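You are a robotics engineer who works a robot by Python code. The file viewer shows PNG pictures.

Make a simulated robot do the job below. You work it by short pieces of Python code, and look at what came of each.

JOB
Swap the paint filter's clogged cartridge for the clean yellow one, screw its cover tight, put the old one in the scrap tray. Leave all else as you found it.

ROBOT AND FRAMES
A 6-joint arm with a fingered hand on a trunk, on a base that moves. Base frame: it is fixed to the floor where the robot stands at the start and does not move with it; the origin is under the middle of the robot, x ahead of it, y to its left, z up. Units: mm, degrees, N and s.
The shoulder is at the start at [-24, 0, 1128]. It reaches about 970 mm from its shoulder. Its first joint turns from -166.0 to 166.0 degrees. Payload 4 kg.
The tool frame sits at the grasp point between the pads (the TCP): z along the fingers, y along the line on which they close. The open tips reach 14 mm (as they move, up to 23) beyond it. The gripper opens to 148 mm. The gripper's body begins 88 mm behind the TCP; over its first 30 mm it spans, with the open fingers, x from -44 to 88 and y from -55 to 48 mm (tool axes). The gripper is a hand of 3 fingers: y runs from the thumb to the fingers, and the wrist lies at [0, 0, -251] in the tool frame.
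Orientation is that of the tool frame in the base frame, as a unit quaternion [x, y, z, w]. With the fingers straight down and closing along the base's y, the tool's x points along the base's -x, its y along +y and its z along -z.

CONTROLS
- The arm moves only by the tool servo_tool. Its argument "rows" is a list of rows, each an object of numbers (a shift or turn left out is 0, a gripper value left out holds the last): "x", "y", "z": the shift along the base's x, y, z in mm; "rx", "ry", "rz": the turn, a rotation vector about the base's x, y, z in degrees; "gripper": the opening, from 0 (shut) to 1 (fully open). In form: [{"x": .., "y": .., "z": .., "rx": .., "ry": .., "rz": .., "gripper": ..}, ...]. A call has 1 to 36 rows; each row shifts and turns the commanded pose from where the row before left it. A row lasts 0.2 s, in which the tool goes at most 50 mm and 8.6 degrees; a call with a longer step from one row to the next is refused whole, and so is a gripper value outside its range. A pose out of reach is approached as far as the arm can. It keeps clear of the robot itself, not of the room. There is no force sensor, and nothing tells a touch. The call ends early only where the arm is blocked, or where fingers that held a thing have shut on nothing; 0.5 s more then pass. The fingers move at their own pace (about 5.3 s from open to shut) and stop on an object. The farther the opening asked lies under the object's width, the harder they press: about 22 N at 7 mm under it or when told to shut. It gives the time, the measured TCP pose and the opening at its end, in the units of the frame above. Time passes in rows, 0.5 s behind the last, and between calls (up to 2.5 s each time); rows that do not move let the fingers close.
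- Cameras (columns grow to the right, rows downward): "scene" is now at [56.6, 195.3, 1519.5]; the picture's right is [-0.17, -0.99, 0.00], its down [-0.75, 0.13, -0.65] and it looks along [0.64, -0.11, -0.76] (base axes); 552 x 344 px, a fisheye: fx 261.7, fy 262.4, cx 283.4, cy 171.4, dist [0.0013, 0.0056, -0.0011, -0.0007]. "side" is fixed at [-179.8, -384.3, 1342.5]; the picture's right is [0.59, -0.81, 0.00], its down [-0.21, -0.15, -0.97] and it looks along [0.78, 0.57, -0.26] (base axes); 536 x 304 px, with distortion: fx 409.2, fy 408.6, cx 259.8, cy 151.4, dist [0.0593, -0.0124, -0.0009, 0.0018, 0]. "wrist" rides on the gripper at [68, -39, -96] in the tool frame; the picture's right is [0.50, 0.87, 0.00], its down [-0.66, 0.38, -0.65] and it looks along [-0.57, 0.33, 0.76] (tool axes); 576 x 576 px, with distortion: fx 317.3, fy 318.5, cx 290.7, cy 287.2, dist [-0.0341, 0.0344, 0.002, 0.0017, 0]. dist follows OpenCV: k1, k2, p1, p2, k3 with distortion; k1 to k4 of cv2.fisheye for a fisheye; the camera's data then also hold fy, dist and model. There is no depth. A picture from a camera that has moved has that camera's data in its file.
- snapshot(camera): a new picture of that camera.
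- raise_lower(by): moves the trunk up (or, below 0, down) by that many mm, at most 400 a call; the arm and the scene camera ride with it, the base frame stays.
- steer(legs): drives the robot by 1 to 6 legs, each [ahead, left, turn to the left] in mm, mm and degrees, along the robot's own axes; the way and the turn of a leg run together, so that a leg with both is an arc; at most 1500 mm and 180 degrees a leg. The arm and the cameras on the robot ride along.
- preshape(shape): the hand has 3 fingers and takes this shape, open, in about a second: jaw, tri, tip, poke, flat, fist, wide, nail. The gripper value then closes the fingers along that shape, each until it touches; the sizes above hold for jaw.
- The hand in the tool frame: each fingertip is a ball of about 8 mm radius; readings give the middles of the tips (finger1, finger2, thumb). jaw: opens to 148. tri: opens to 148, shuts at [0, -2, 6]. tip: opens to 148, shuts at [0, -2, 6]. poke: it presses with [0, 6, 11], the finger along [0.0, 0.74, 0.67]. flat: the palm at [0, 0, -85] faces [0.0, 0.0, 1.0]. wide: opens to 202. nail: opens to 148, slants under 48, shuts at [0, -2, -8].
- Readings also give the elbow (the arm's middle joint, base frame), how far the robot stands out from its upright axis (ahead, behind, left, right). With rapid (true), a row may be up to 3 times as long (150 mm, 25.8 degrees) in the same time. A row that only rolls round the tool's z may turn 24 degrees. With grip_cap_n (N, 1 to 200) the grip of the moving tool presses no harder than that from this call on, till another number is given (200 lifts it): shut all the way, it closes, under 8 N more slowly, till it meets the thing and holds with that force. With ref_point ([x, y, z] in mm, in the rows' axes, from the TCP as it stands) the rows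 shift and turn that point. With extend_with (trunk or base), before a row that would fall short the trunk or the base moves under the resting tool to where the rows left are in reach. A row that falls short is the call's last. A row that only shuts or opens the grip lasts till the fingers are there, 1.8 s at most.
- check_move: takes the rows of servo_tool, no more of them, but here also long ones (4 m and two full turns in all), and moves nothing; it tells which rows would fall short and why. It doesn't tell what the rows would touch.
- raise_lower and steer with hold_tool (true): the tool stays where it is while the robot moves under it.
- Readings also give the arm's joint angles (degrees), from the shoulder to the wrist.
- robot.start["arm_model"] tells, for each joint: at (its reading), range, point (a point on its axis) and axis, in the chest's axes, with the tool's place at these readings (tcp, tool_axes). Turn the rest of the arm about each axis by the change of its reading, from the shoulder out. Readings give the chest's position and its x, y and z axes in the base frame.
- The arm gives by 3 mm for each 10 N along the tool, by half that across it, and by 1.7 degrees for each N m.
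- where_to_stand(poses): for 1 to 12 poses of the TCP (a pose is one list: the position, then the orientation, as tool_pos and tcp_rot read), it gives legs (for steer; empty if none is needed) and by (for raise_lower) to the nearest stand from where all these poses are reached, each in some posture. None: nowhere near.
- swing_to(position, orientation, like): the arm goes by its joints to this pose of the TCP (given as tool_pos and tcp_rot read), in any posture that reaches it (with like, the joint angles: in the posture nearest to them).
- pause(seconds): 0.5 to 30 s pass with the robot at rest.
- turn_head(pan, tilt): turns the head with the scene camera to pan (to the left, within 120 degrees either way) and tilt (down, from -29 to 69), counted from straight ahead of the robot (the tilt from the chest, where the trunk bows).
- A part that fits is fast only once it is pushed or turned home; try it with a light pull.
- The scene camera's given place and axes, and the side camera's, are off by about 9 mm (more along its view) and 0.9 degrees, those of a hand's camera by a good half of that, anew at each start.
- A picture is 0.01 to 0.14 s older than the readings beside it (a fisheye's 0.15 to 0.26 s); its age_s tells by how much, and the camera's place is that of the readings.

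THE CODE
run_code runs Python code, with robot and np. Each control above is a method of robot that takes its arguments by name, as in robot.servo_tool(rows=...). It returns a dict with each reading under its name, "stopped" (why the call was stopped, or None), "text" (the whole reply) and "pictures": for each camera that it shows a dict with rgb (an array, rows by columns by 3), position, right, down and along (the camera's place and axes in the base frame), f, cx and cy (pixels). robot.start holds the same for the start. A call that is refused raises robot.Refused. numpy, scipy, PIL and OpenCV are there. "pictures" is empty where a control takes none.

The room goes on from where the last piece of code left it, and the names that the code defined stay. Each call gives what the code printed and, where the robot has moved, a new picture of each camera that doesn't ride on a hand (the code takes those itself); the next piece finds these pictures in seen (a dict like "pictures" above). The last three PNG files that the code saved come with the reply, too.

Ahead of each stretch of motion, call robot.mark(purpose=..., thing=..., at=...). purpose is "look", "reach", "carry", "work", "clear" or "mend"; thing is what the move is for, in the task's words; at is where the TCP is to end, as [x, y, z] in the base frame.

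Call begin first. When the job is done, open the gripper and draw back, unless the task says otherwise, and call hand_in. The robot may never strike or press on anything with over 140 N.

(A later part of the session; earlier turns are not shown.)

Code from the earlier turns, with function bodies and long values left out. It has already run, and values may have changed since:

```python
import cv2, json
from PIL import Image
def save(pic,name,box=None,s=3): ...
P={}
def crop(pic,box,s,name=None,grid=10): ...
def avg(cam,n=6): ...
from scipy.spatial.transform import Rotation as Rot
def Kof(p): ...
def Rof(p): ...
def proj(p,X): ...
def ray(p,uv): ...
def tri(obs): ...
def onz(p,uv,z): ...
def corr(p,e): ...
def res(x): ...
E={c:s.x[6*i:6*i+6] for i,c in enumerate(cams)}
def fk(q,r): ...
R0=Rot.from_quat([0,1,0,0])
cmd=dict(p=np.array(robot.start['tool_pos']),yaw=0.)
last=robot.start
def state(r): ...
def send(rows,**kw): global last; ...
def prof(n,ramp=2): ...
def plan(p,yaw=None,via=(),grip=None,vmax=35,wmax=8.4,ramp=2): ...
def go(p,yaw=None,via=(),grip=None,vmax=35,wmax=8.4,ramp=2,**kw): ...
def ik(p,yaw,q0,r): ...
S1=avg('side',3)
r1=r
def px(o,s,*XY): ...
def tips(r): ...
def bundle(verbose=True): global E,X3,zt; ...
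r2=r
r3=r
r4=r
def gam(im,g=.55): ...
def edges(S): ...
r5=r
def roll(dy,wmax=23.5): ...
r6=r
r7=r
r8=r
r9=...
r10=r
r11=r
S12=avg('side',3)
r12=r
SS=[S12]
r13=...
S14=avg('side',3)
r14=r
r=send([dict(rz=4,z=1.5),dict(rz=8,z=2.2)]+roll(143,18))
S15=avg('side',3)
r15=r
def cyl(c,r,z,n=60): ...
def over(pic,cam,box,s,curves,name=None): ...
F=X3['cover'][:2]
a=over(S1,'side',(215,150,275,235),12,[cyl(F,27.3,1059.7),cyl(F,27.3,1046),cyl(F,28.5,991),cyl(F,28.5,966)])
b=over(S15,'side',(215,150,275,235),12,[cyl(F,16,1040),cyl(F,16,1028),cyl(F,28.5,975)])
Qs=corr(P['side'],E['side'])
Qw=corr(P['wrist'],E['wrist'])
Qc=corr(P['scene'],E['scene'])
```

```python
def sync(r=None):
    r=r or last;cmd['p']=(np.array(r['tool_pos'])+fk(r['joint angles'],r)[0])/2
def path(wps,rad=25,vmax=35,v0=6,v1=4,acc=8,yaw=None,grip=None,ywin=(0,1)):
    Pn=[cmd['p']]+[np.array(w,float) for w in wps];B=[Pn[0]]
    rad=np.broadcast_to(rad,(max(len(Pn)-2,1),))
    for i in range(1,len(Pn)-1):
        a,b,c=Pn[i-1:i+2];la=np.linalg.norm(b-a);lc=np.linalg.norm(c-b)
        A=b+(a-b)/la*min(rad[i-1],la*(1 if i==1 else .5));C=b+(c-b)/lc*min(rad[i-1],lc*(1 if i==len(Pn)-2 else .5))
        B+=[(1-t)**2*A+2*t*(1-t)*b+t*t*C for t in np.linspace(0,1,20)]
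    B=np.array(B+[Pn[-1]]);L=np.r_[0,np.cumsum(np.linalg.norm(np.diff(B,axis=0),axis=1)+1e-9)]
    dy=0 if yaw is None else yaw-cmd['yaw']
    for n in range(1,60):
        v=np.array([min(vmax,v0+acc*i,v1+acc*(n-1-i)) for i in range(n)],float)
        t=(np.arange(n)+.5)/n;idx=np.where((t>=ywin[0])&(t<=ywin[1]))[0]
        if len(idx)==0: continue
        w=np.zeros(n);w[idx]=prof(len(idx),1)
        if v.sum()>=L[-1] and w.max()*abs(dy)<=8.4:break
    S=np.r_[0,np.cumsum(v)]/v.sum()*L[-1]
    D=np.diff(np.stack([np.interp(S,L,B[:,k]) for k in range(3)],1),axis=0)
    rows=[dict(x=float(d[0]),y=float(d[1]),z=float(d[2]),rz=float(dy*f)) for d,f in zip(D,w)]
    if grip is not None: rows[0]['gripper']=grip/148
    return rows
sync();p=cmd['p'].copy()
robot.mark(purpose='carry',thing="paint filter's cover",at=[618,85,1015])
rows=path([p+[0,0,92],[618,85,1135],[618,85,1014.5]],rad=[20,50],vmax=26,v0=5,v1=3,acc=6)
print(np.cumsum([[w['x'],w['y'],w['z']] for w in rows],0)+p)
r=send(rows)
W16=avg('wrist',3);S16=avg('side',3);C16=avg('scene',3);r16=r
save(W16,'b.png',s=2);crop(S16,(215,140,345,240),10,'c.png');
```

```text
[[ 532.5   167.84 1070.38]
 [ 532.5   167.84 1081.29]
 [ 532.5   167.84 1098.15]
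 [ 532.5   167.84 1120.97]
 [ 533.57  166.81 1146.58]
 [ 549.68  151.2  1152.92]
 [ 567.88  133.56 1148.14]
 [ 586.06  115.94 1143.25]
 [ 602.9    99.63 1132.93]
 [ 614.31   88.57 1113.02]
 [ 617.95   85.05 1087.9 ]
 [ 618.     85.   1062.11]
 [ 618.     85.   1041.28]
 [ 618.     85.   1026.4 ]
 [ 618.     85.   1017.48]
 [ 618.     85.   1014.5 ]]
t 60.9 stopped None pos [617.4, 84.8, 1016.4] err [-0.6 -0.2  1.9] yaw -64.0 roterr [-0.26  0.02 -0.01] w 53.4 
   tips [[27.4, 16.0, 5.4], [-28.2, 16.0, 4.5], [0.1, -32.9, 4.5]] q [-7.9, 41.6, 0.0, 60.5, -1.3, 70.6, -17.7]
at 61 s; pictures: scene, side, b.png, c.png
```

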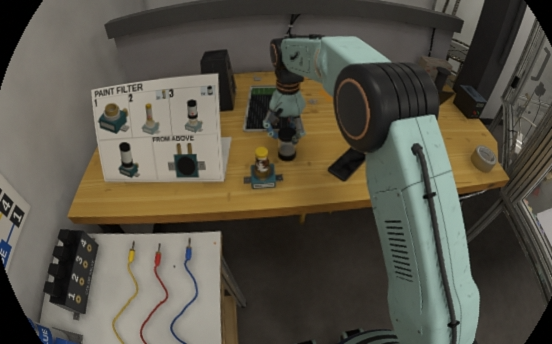

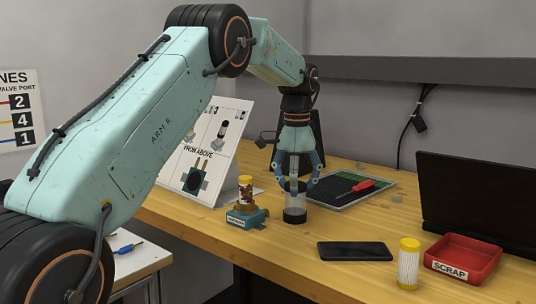

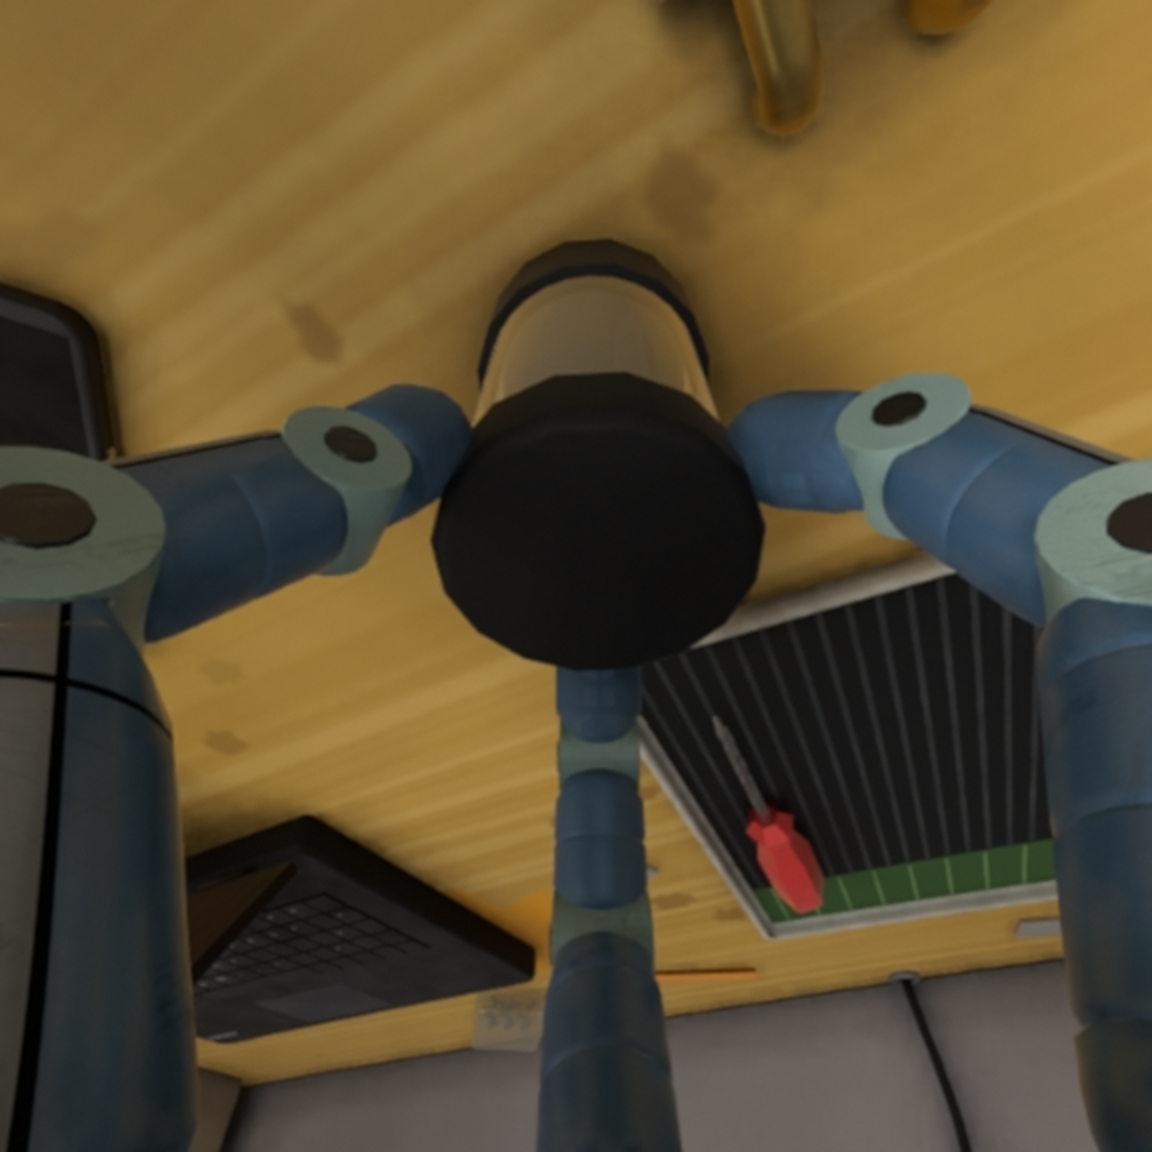

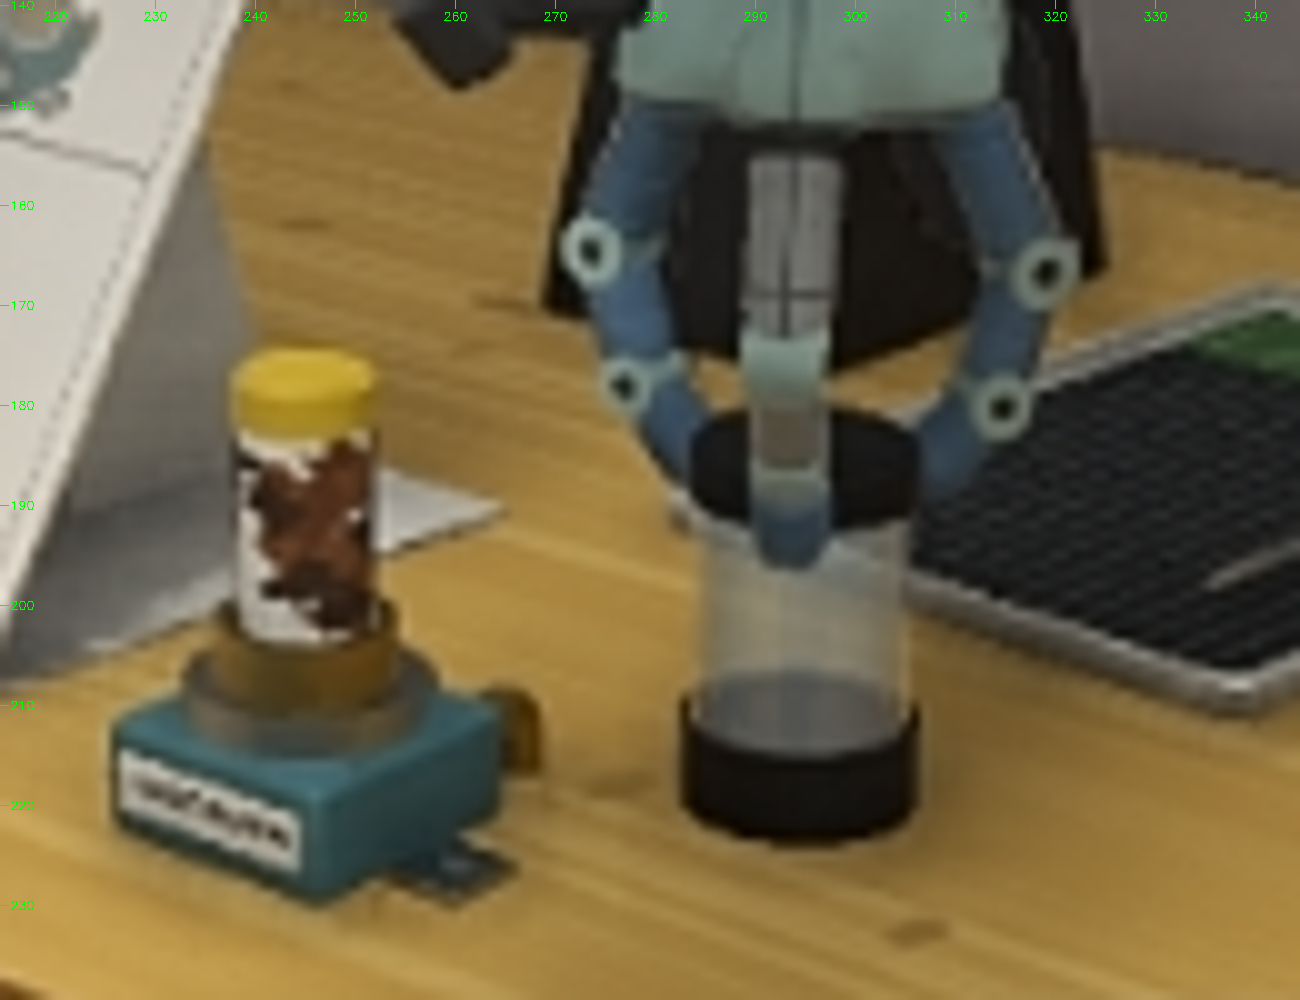

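```python
print(fk(last['joint angles'],last)[0])
a=over(S16,'side',(220,165,320,235),14,[cyl(F,17,1044),cyl(F,17,1034),cyl(F,21,986),cyl(F,30,972),cyl((617.4,84.5),28,930.7),cyl((617.4,84.5),27.3,1018.5)],'a.png')
crop(C16,(235,115,315,195),12,'b.png');
Y=X3['yel'];over(S16,'side',(385,225,445,300),14,[cyl(Y,17,1013.9),cyl(Y,17,930.7)],'c.png');
```

```text
[ 616.25   84.24 1015.51]
at 61 s; pictures: a.png, b.png, c.png
```

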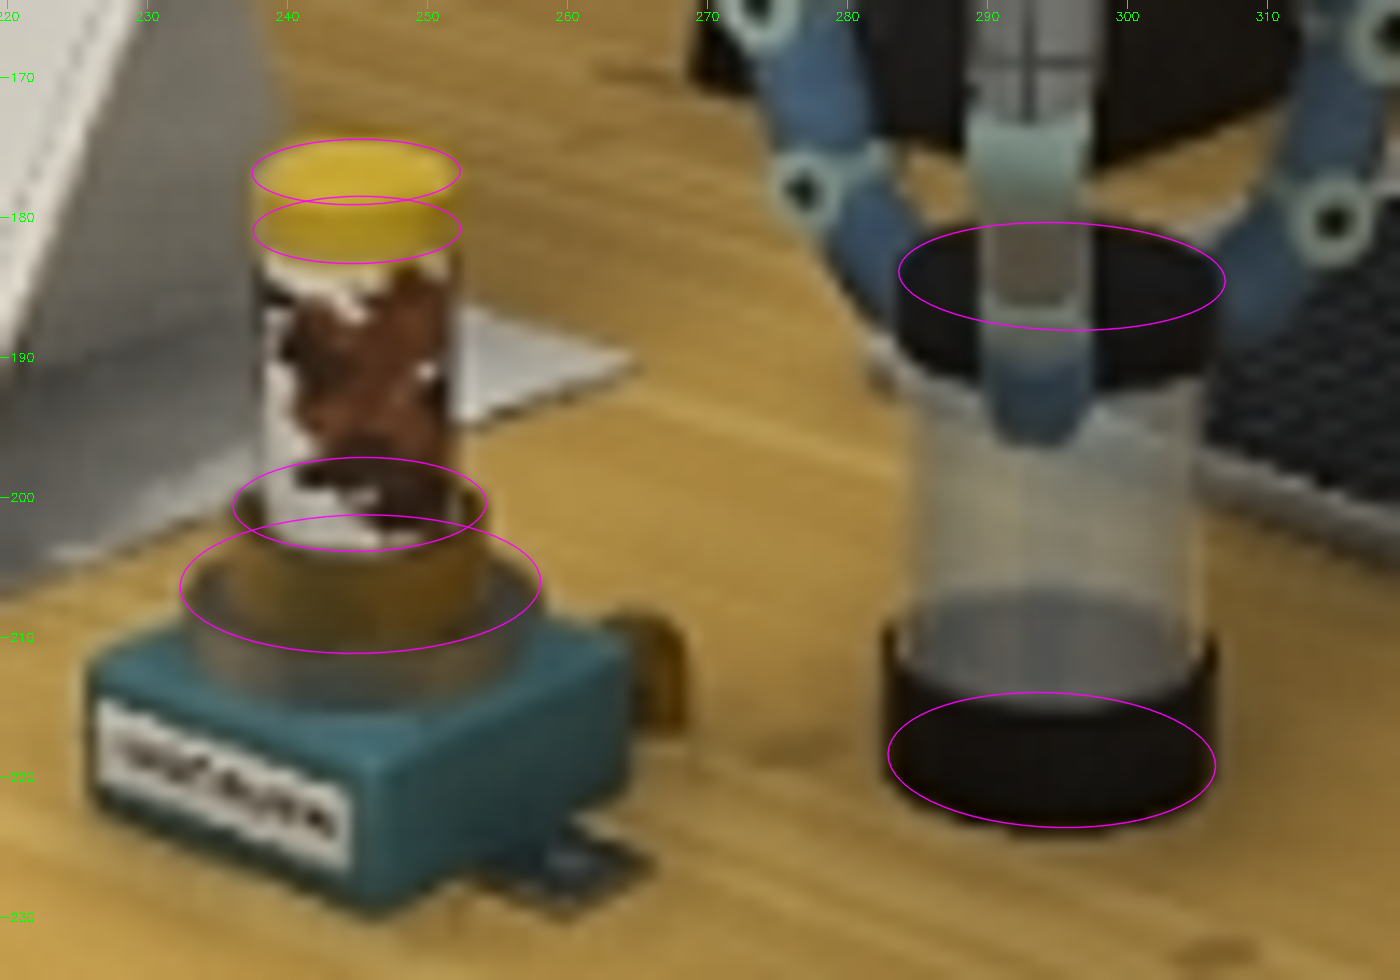

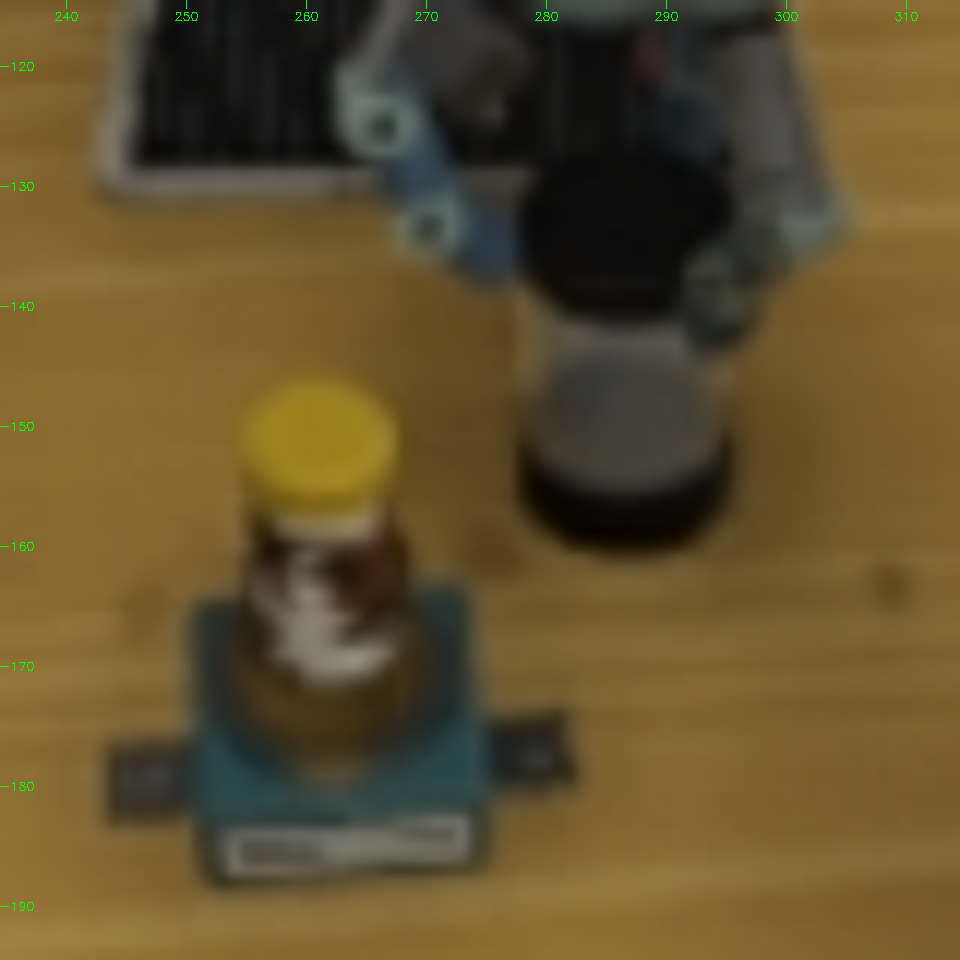

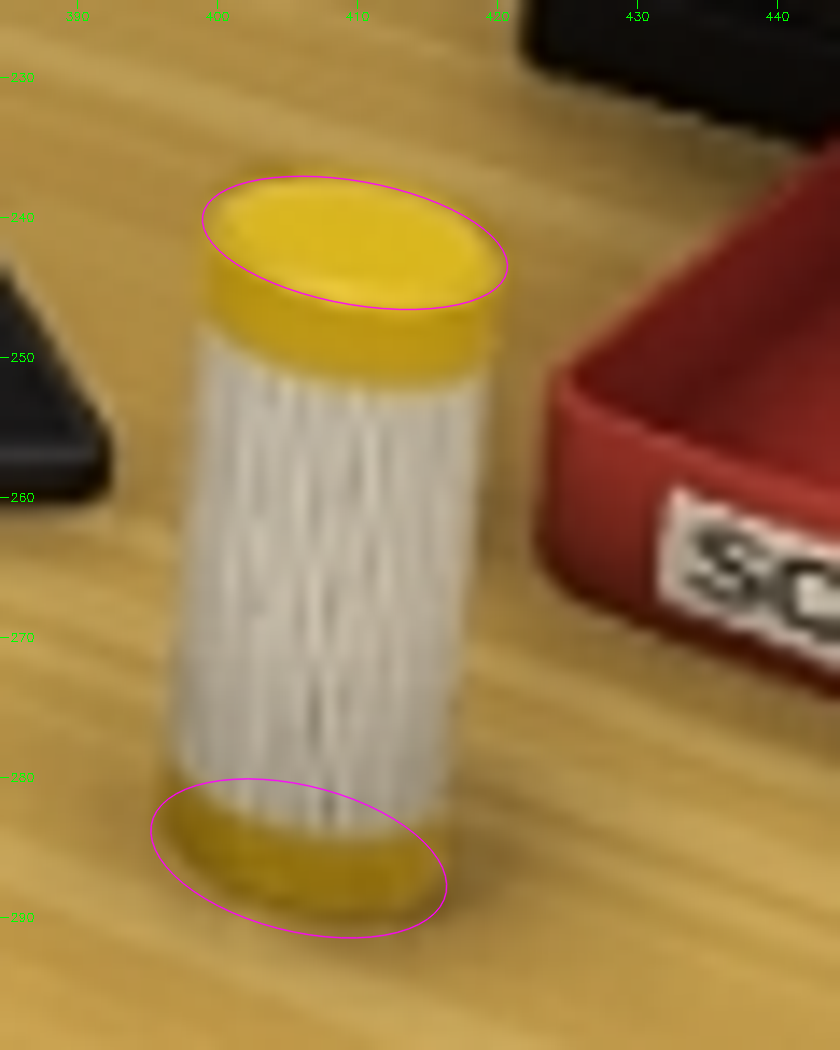

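```python
FA=np.array([531.8,168.7])
robot.mark(purpose='clear',thing="paint filter's cover",at=[618,85,1050])
r=send([dict(gripper=66/148)])
W17=avg('wrist',3);S17=avg('side',3);r17=r;sync();COV=cmd['p'].copy();print(COV)
robot.mark(purpose='reach',thing="clogged cartridge",at=[*FA,1037])
rows=path([[COV[0],COV[1],1075],[*FA,1090],[*FA,1037]],rad=[35,25],vmax=28,v0=8,v1=5,acc=8)
rows[3]['gripper']=48/148
r=send(rows)
W18=avg('wrist',3);S18=avg('side',3);r18=r
save(W17,'a.png',s=2);save(W18,'b.png',s=2);crop(S18,(215,140,345,240),10,'c.png');
```

```text
t 61.9 stopped None pos [615.8, 84.9, 1013.8] err [-2.2 -0.1 -0.7] yaw -64.0 roterr [-0.26  0.02 -0.01] w 65.8 
   tips [[35.0, 19.5, 5.7], [-34.5, 21.2, 5.9], [-0.5, -41.5, 6.3]] q [-7.9, 41.6, 0.0, 60.7, -1.3, 70.4, -17.7]
[ 615.98   84.62 1013.94]
t 64.6 stopped None pos [533.2, 169.4, 1037.5] err [1.4 0.7 0.5] yaw -64.0 roterr [-0.26  0.02 -0.01] w 47.7 
   tips [[28.4, 16.0, 6.2], [-26.9, 14.8, 5.9], [0.3, -32.1, 5.9]] q [-17.7, 29.6, 0.0, 79.3, -2.7, 64.1, -7.2]
at 65 s; pictures: scene, side, a.png, b.png, c.png
```

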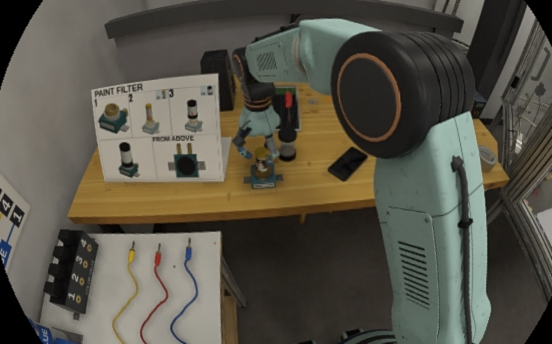

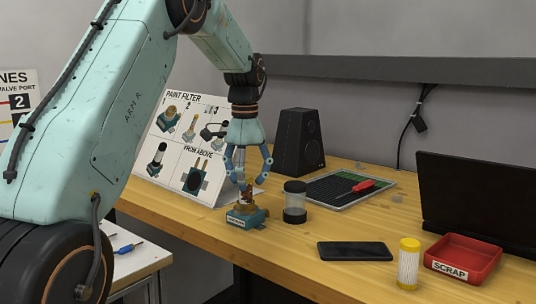

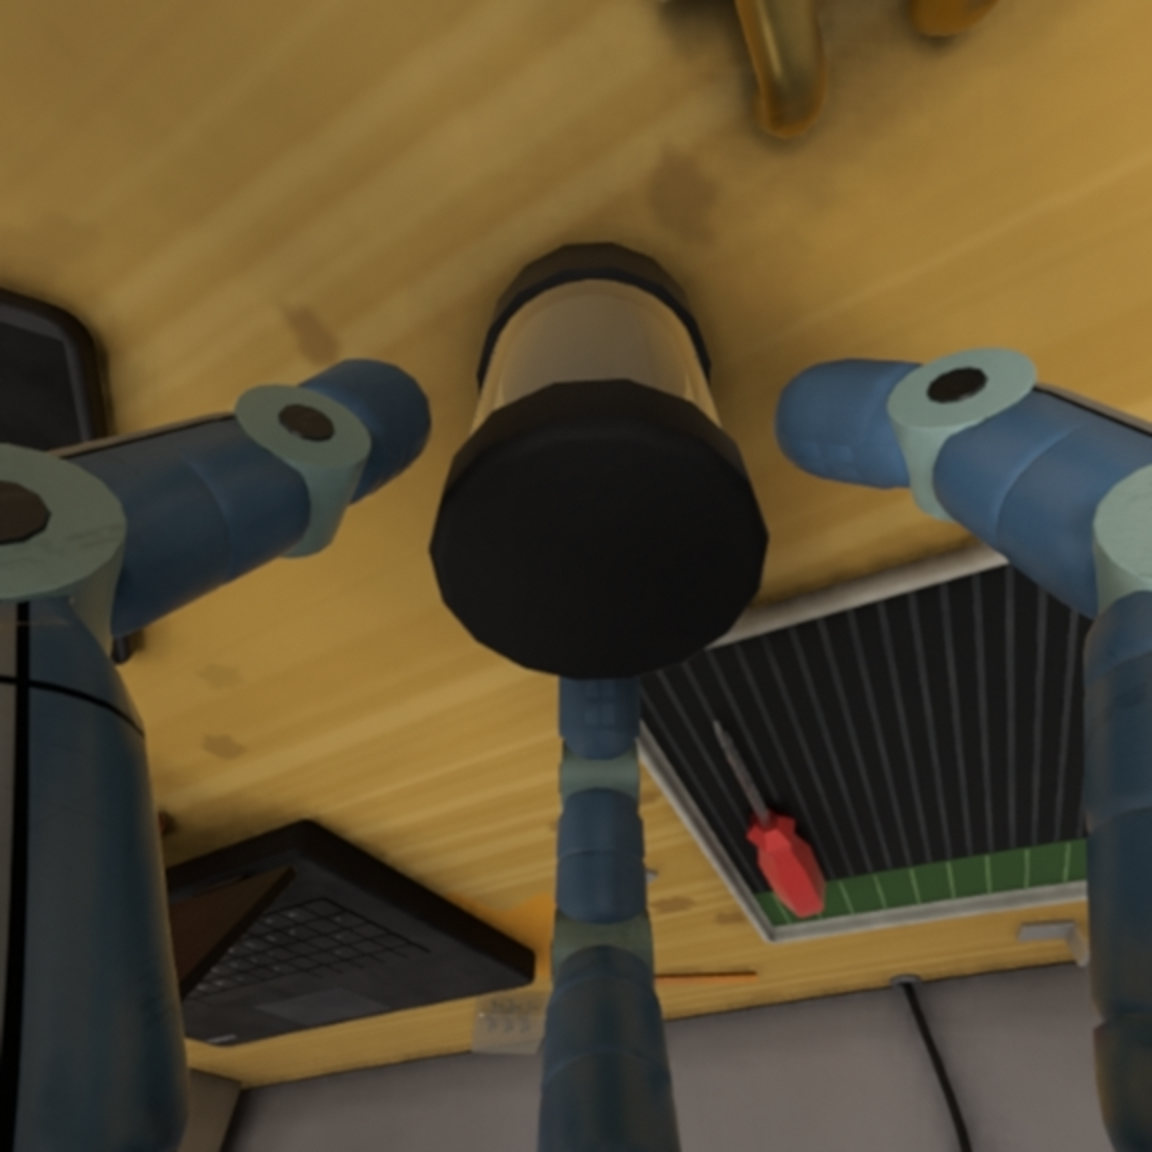

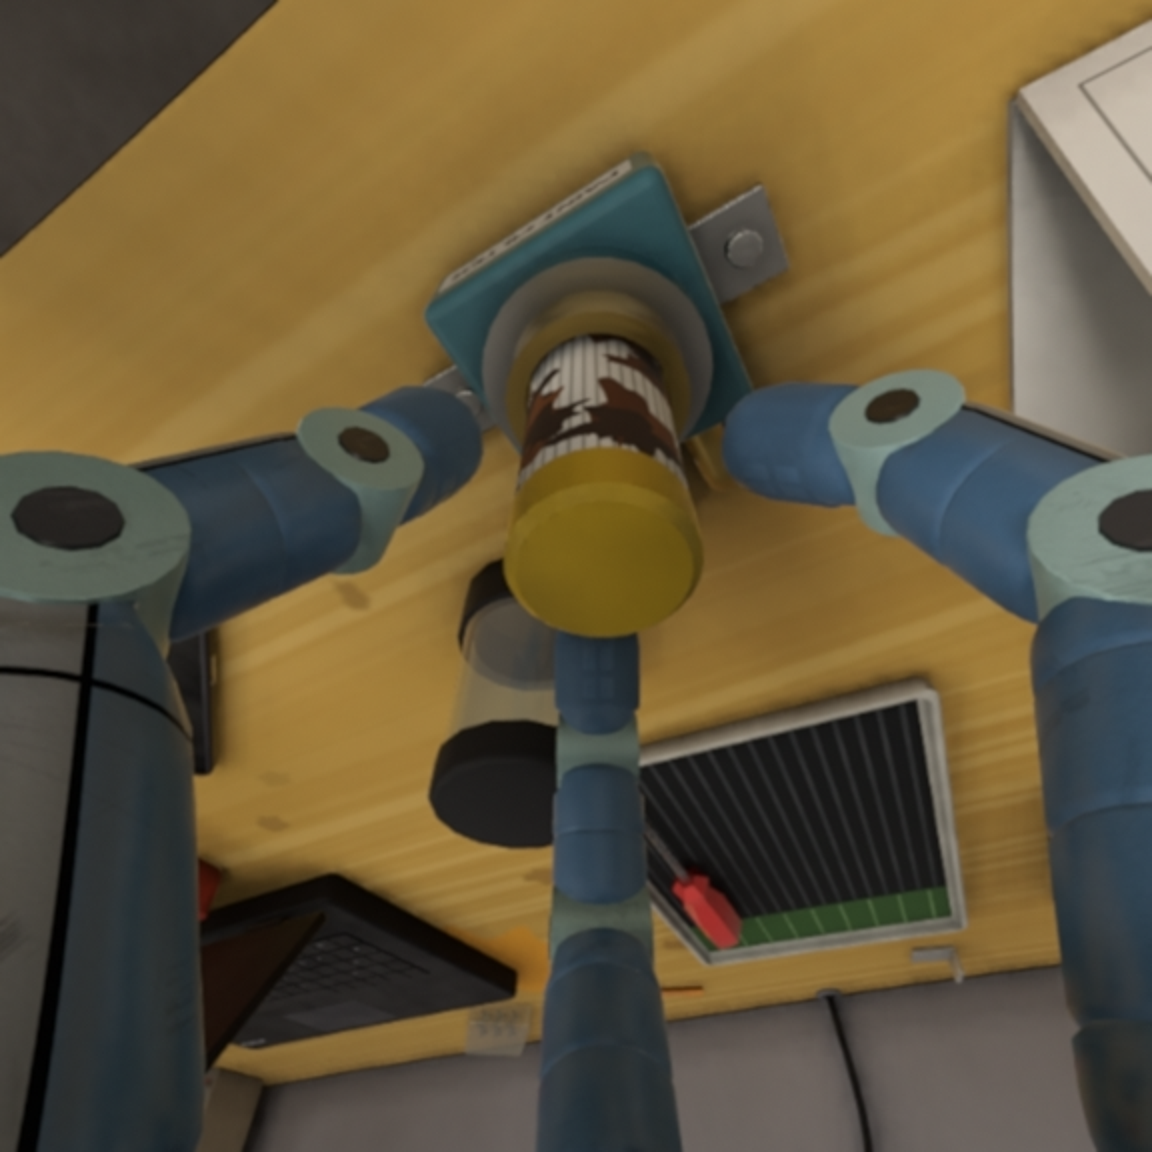

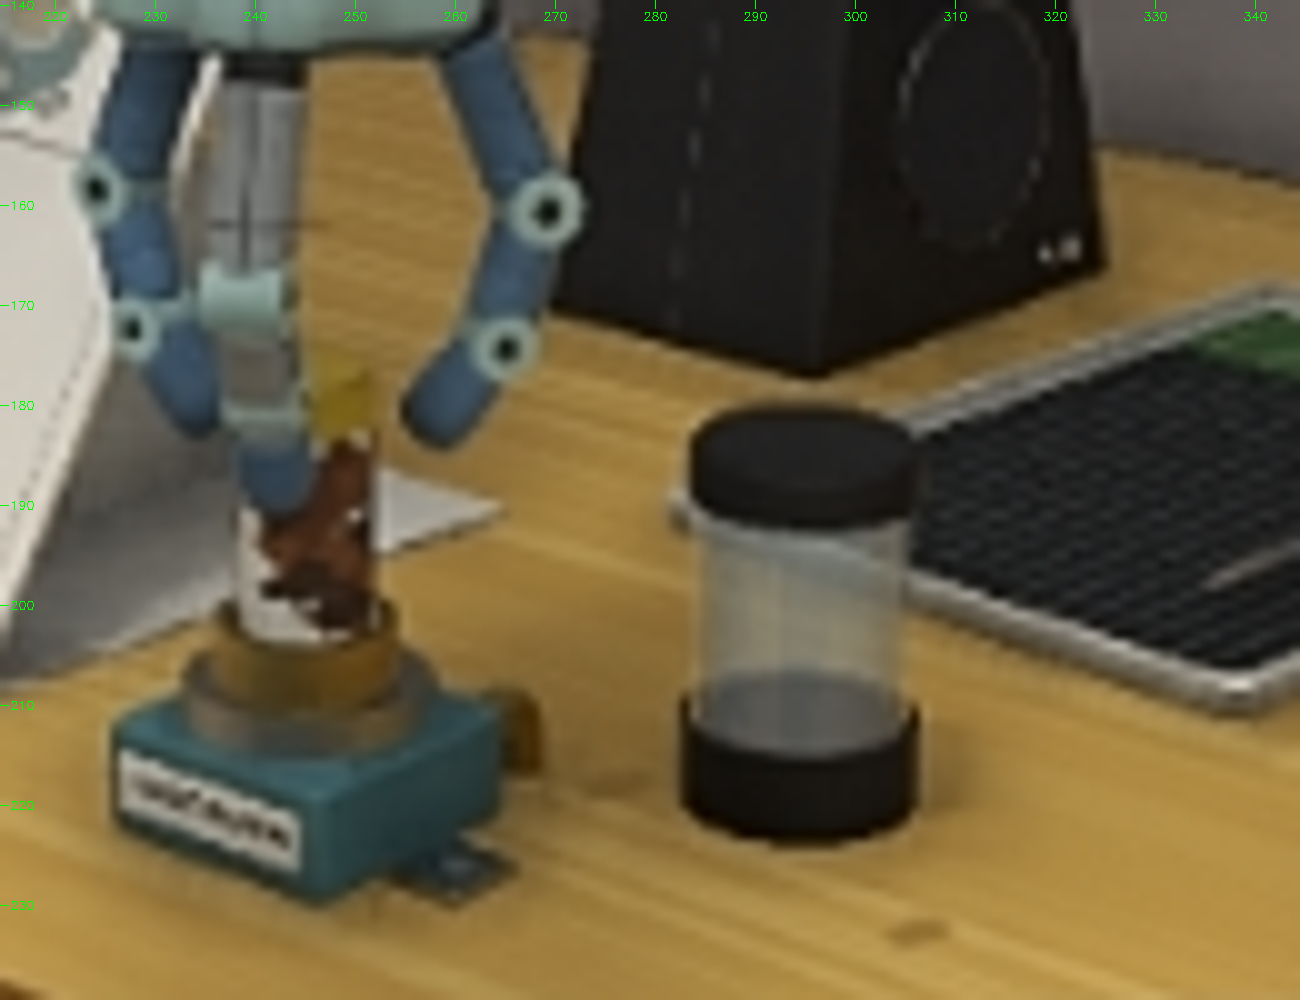

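```python
r=send([dict(gripper=23/148)])
W19=avg('wrist',3);S19=avg('side',3);r19=r
robot.mark(purpose='work',thing="clogged cartridge",at=[*FA,1082])
r=send([dict(z=z) for z in (3,5,7,9,11,10)])
W20=avg('wrist',3);S20=avg('side',3);r20=r
save(W19,'a.png',s=2);save(W20,'b.png',s=2);crop(S20,(215,130,345,240),10,'c.png');
```

```text
t 65.5 stopped None pos [533.3, 169.3, 1037.3] err [1.5 0.6 0.3] yaw -64.0 roterr [-0.26  0.02 -0.01] w 31.0 
   tips [[19.0, 9.6, 4.4], [-18.0, 10.3, 5.3], [0.1, -21.2, 5.4]] q [-17.7, 29.6, 0.0, 79.3, -2.7, 64.0, -7.2]
t 67.1 stopped None pos [532.8, 170.1, 1082.8] err [1.  1.4 0.8] yaw -64.0 roterr [-0.26  0.02 -0.01] w 31.0 
   tips [[19.0, 9.6, 4.4], [-18.0, 10.3, 5.3], [0.1, -21.2, 5.4]] q [-18.0, 27.5, 0.0, 75.3, -2.6, 70.2, -7.3]
at 67 s; pictures: scene, side, a.png, b.png, c.png
```

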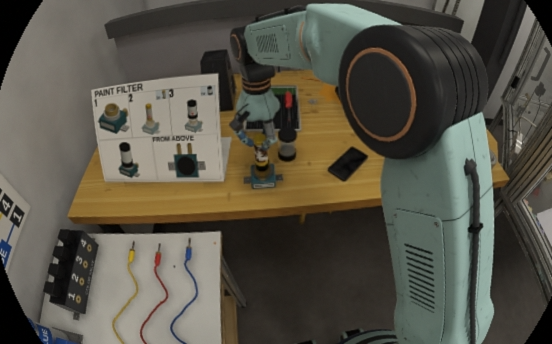

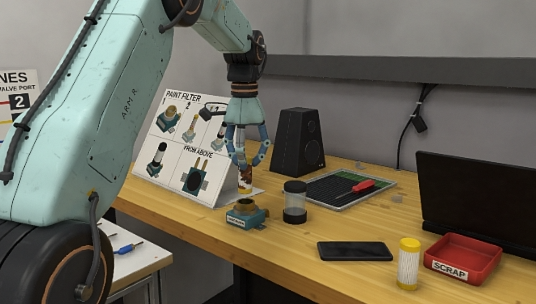

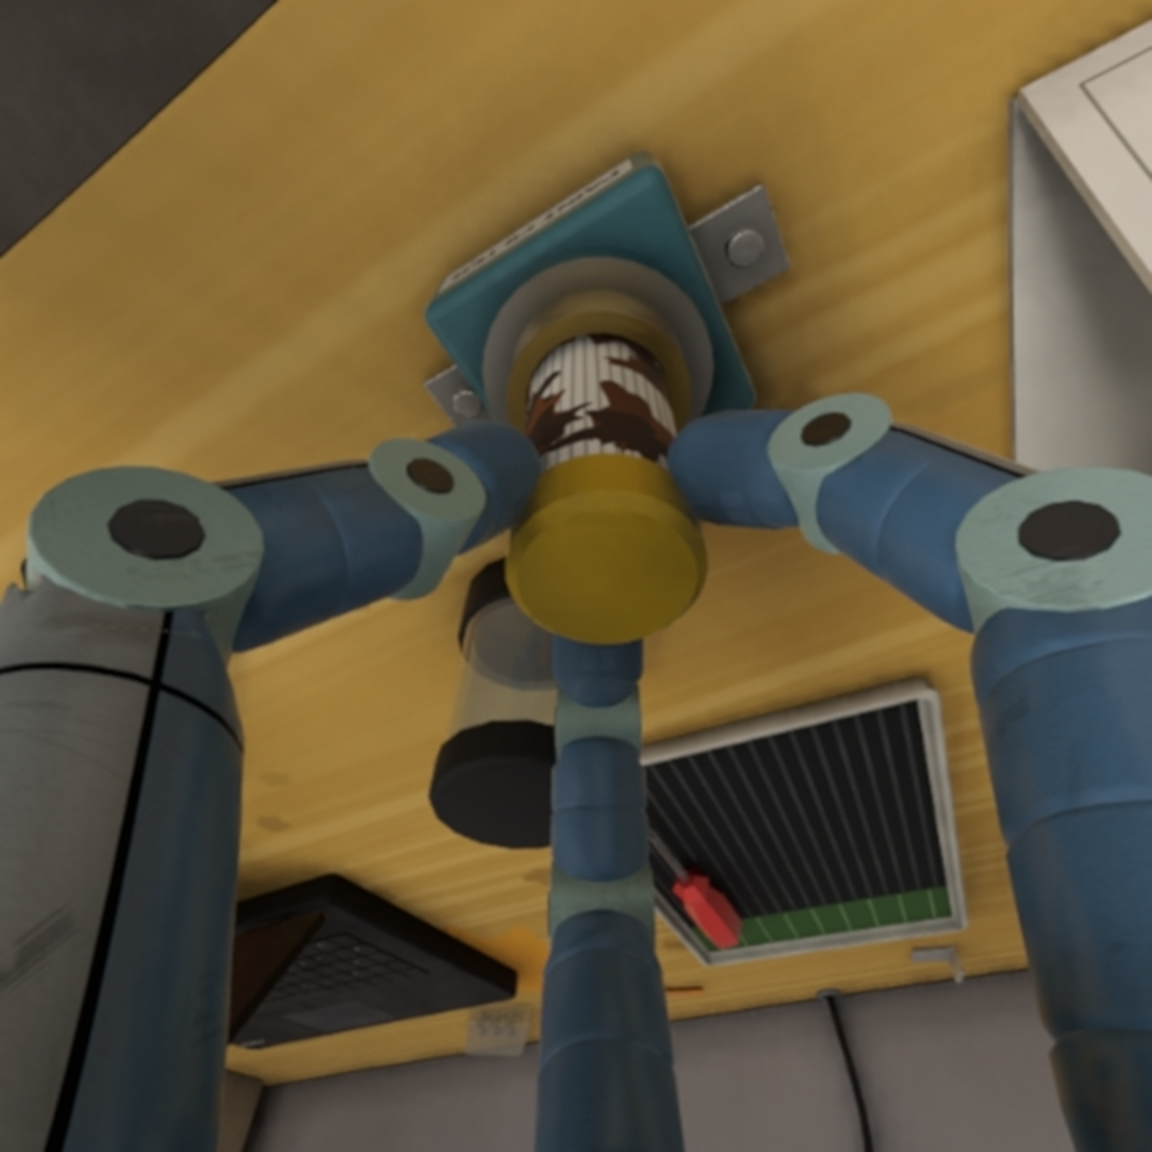

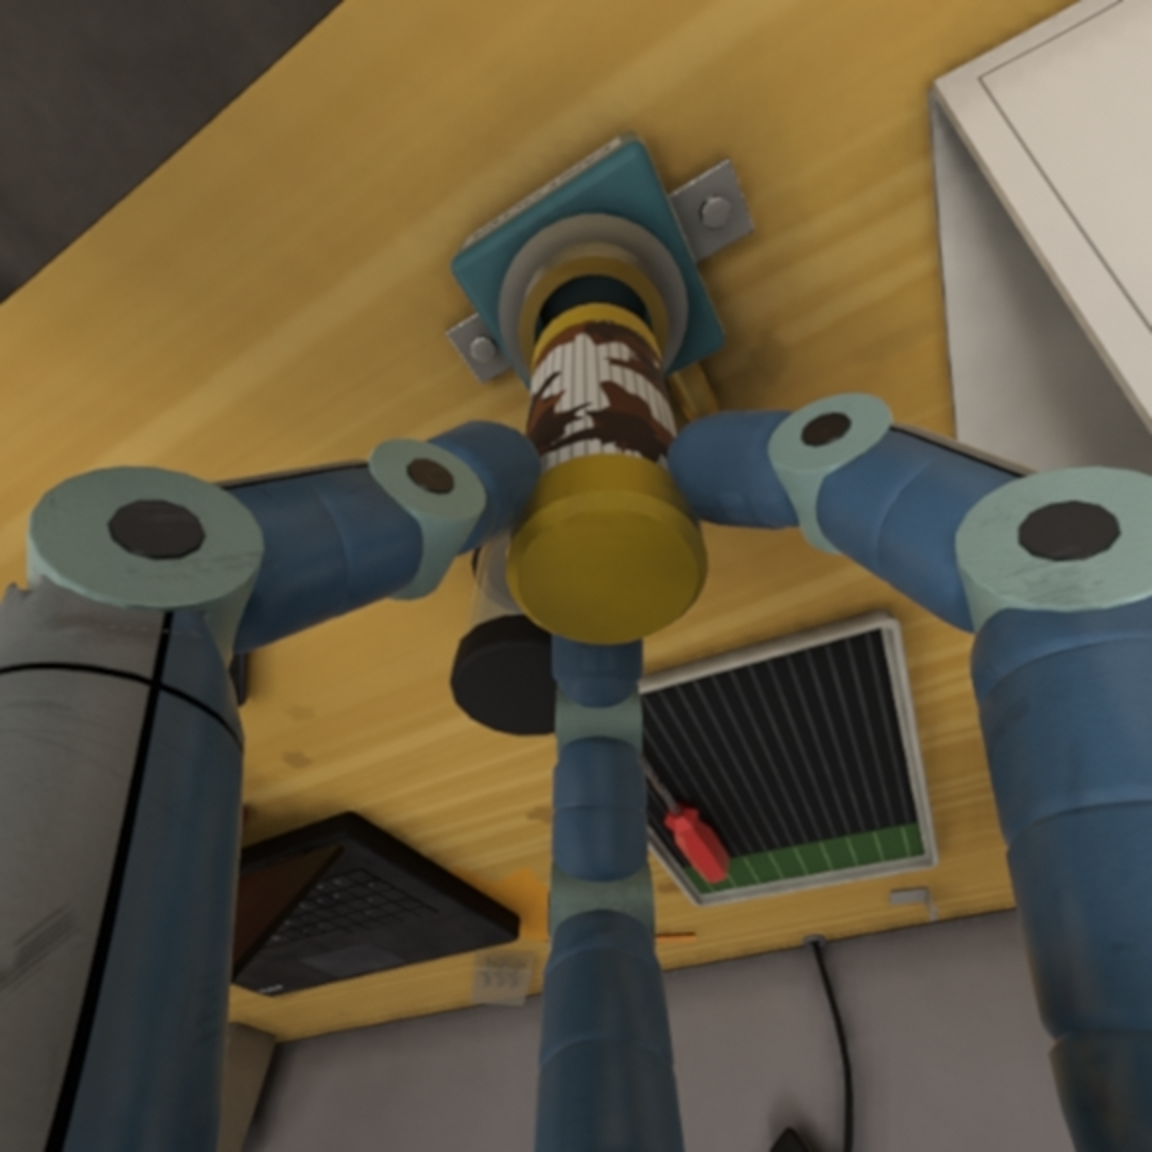

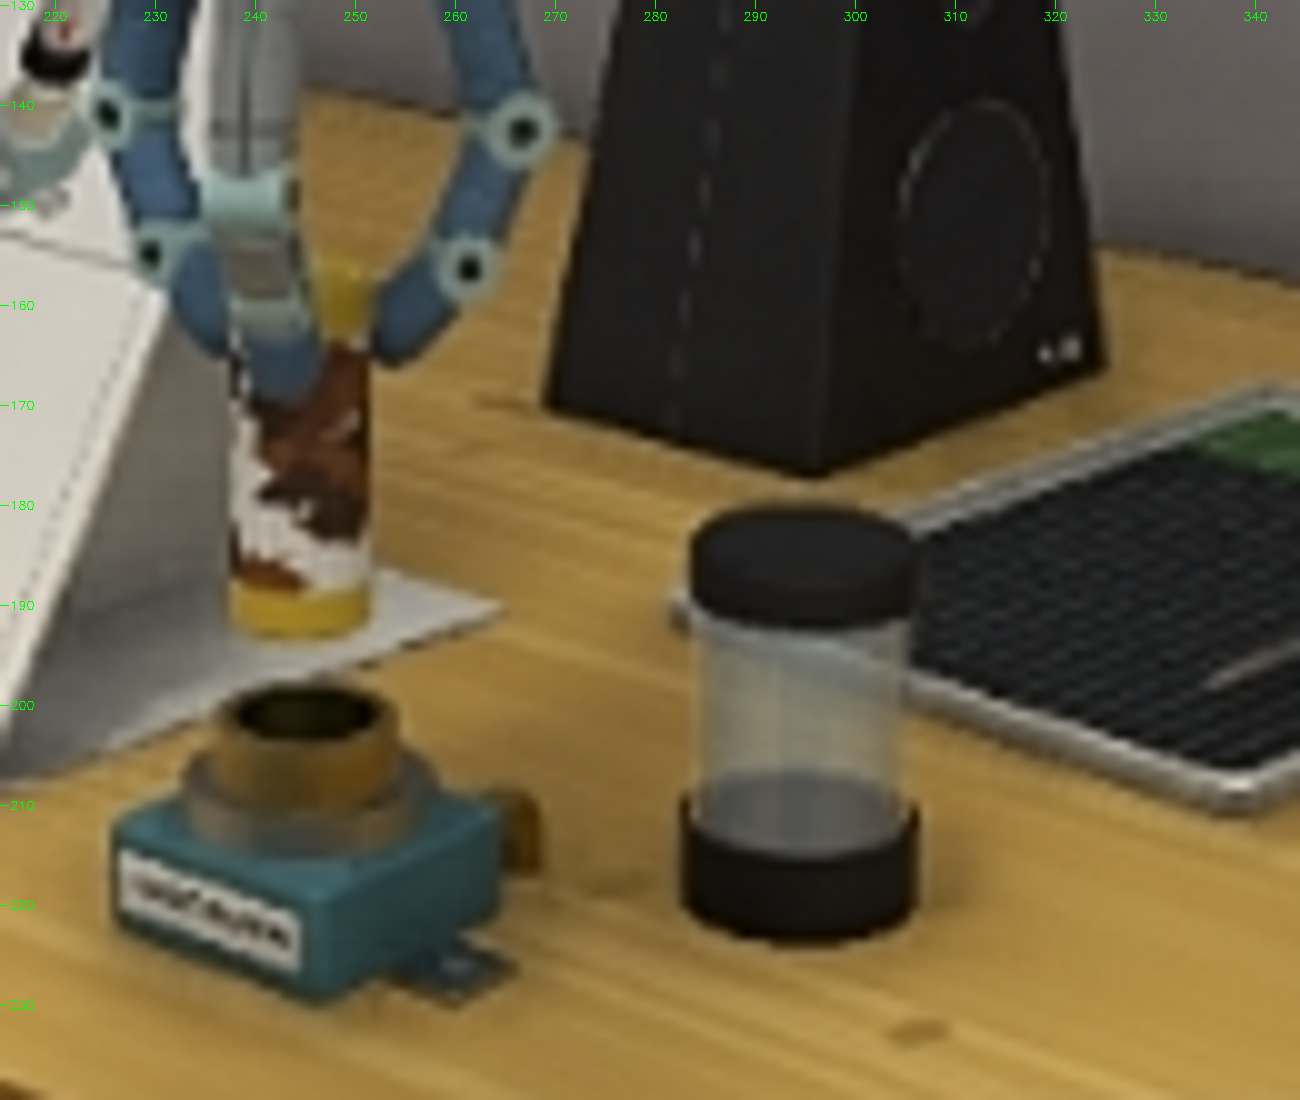

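```python
cmd['tilt']=0.
def Rcmd(yaw,tilt): return Rot.from_euler('y',tilt,degrees=True)*Rot.from_euler('z',yaw,degrees=True)*R0
def send_t(rows,tilt,win=(0,1),**kw):
    global last
    n=len(rows);t=np.clip((np.arange(n+1)/n-win[0])/(win[1]-win[0]),0,1);T=cmd['tilt']+(tilt-cmd['tilt'])*t
    Yw=cmd['yaw']+np.r_[0,np.cumsum([w.get('rz',0) for w in rows])];out=[]
    for i,w in enumerate(rows):
        d=(Rcmd(Yw[i+1],T[i+1])*Rcmd(Yw[i],T[i]).inv()).as_rotvec(degrees=True)
        out.append(dict(w,rx=float(d[0]),ry=float(d[1]),rz=float(d[2])))
    r=robot.servo_tool(rows=out,**kw)
    cmd['p']=cmd['p']+np.sum([[w.get(k,0) for k in 'xyz'] for w in rows],0);cmd['yaw']=Yw[-1];cmd['tilt']=tilt
    last=r;state(r);return r
cmd['p']=cmd['p']+[.8,.7,.4]
robot.mark(purpose='carry',thing="clogged cartridge",at=[590,-273,1007])
rows=path([[556,-190,1075],[590,-273,1060],[590,-273,1007]],rad=[50,25],vmax=42,v0=8,v1=3,acc=7,yaw=-90,ywin=(0,.7))
print(np.cumsum([[w['x'],w['y'],w['z']] for w in rows],0)+cmd['p'])
r=send_t(rows,-6,win=(0,.55))
W21=avg('wrist',3);S21=avg('side',3);r21=r
save(W21,'b.png',s=2);crop(S21,(360,120,536,304),6,'c.png');
```

```text
[[ 533.09  161.9  1082.25]
 [ 534.    147.82 1081.96]
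 [ 535.35  127.19 1081.53]
 [ 537.12   99.98 1080.97]
 [ 539.32   66.21 1080.28]
 [ 541.88   26.82 1079.46]
 [ 544.45  -12.58 1078.65]
 [ 547.01  -51.98 1077.84]
 [ 549.58  -91.38 1077.03]
 [ 552.14 -130.77 1076.22]
 [ 556.06 -170.02 1074.78]
 [ 564.78 -208.32 1071.1 ]
 [ 577.06 -241.42 1065.71]
 [ 587.25 -266.28 1055.96]
 [ 590.   -272.99 1035.21]
 [ 590.   -273.   1019.22]
 [ 590.   -273.   1009.82]
 [ 590.   -273.   1007.  ]]
t 71.1 stopped None pos [590.6, -272.8, 1009.9] err [0.6 0.2 2.9] yaw -90.0 roterr [-0.16 -6.    0.16] w 31.5 
   tips [[19.0, 11.9, 4.4], [-18.0, 10.3, 5.3], [-0.2, -19.9, 4.2]] q [25.7, 43.1, 0.0, 60.2, 6.4, 64.7, -28.1]
at 71 s; pictures: scene, side, b.png, c.png
```

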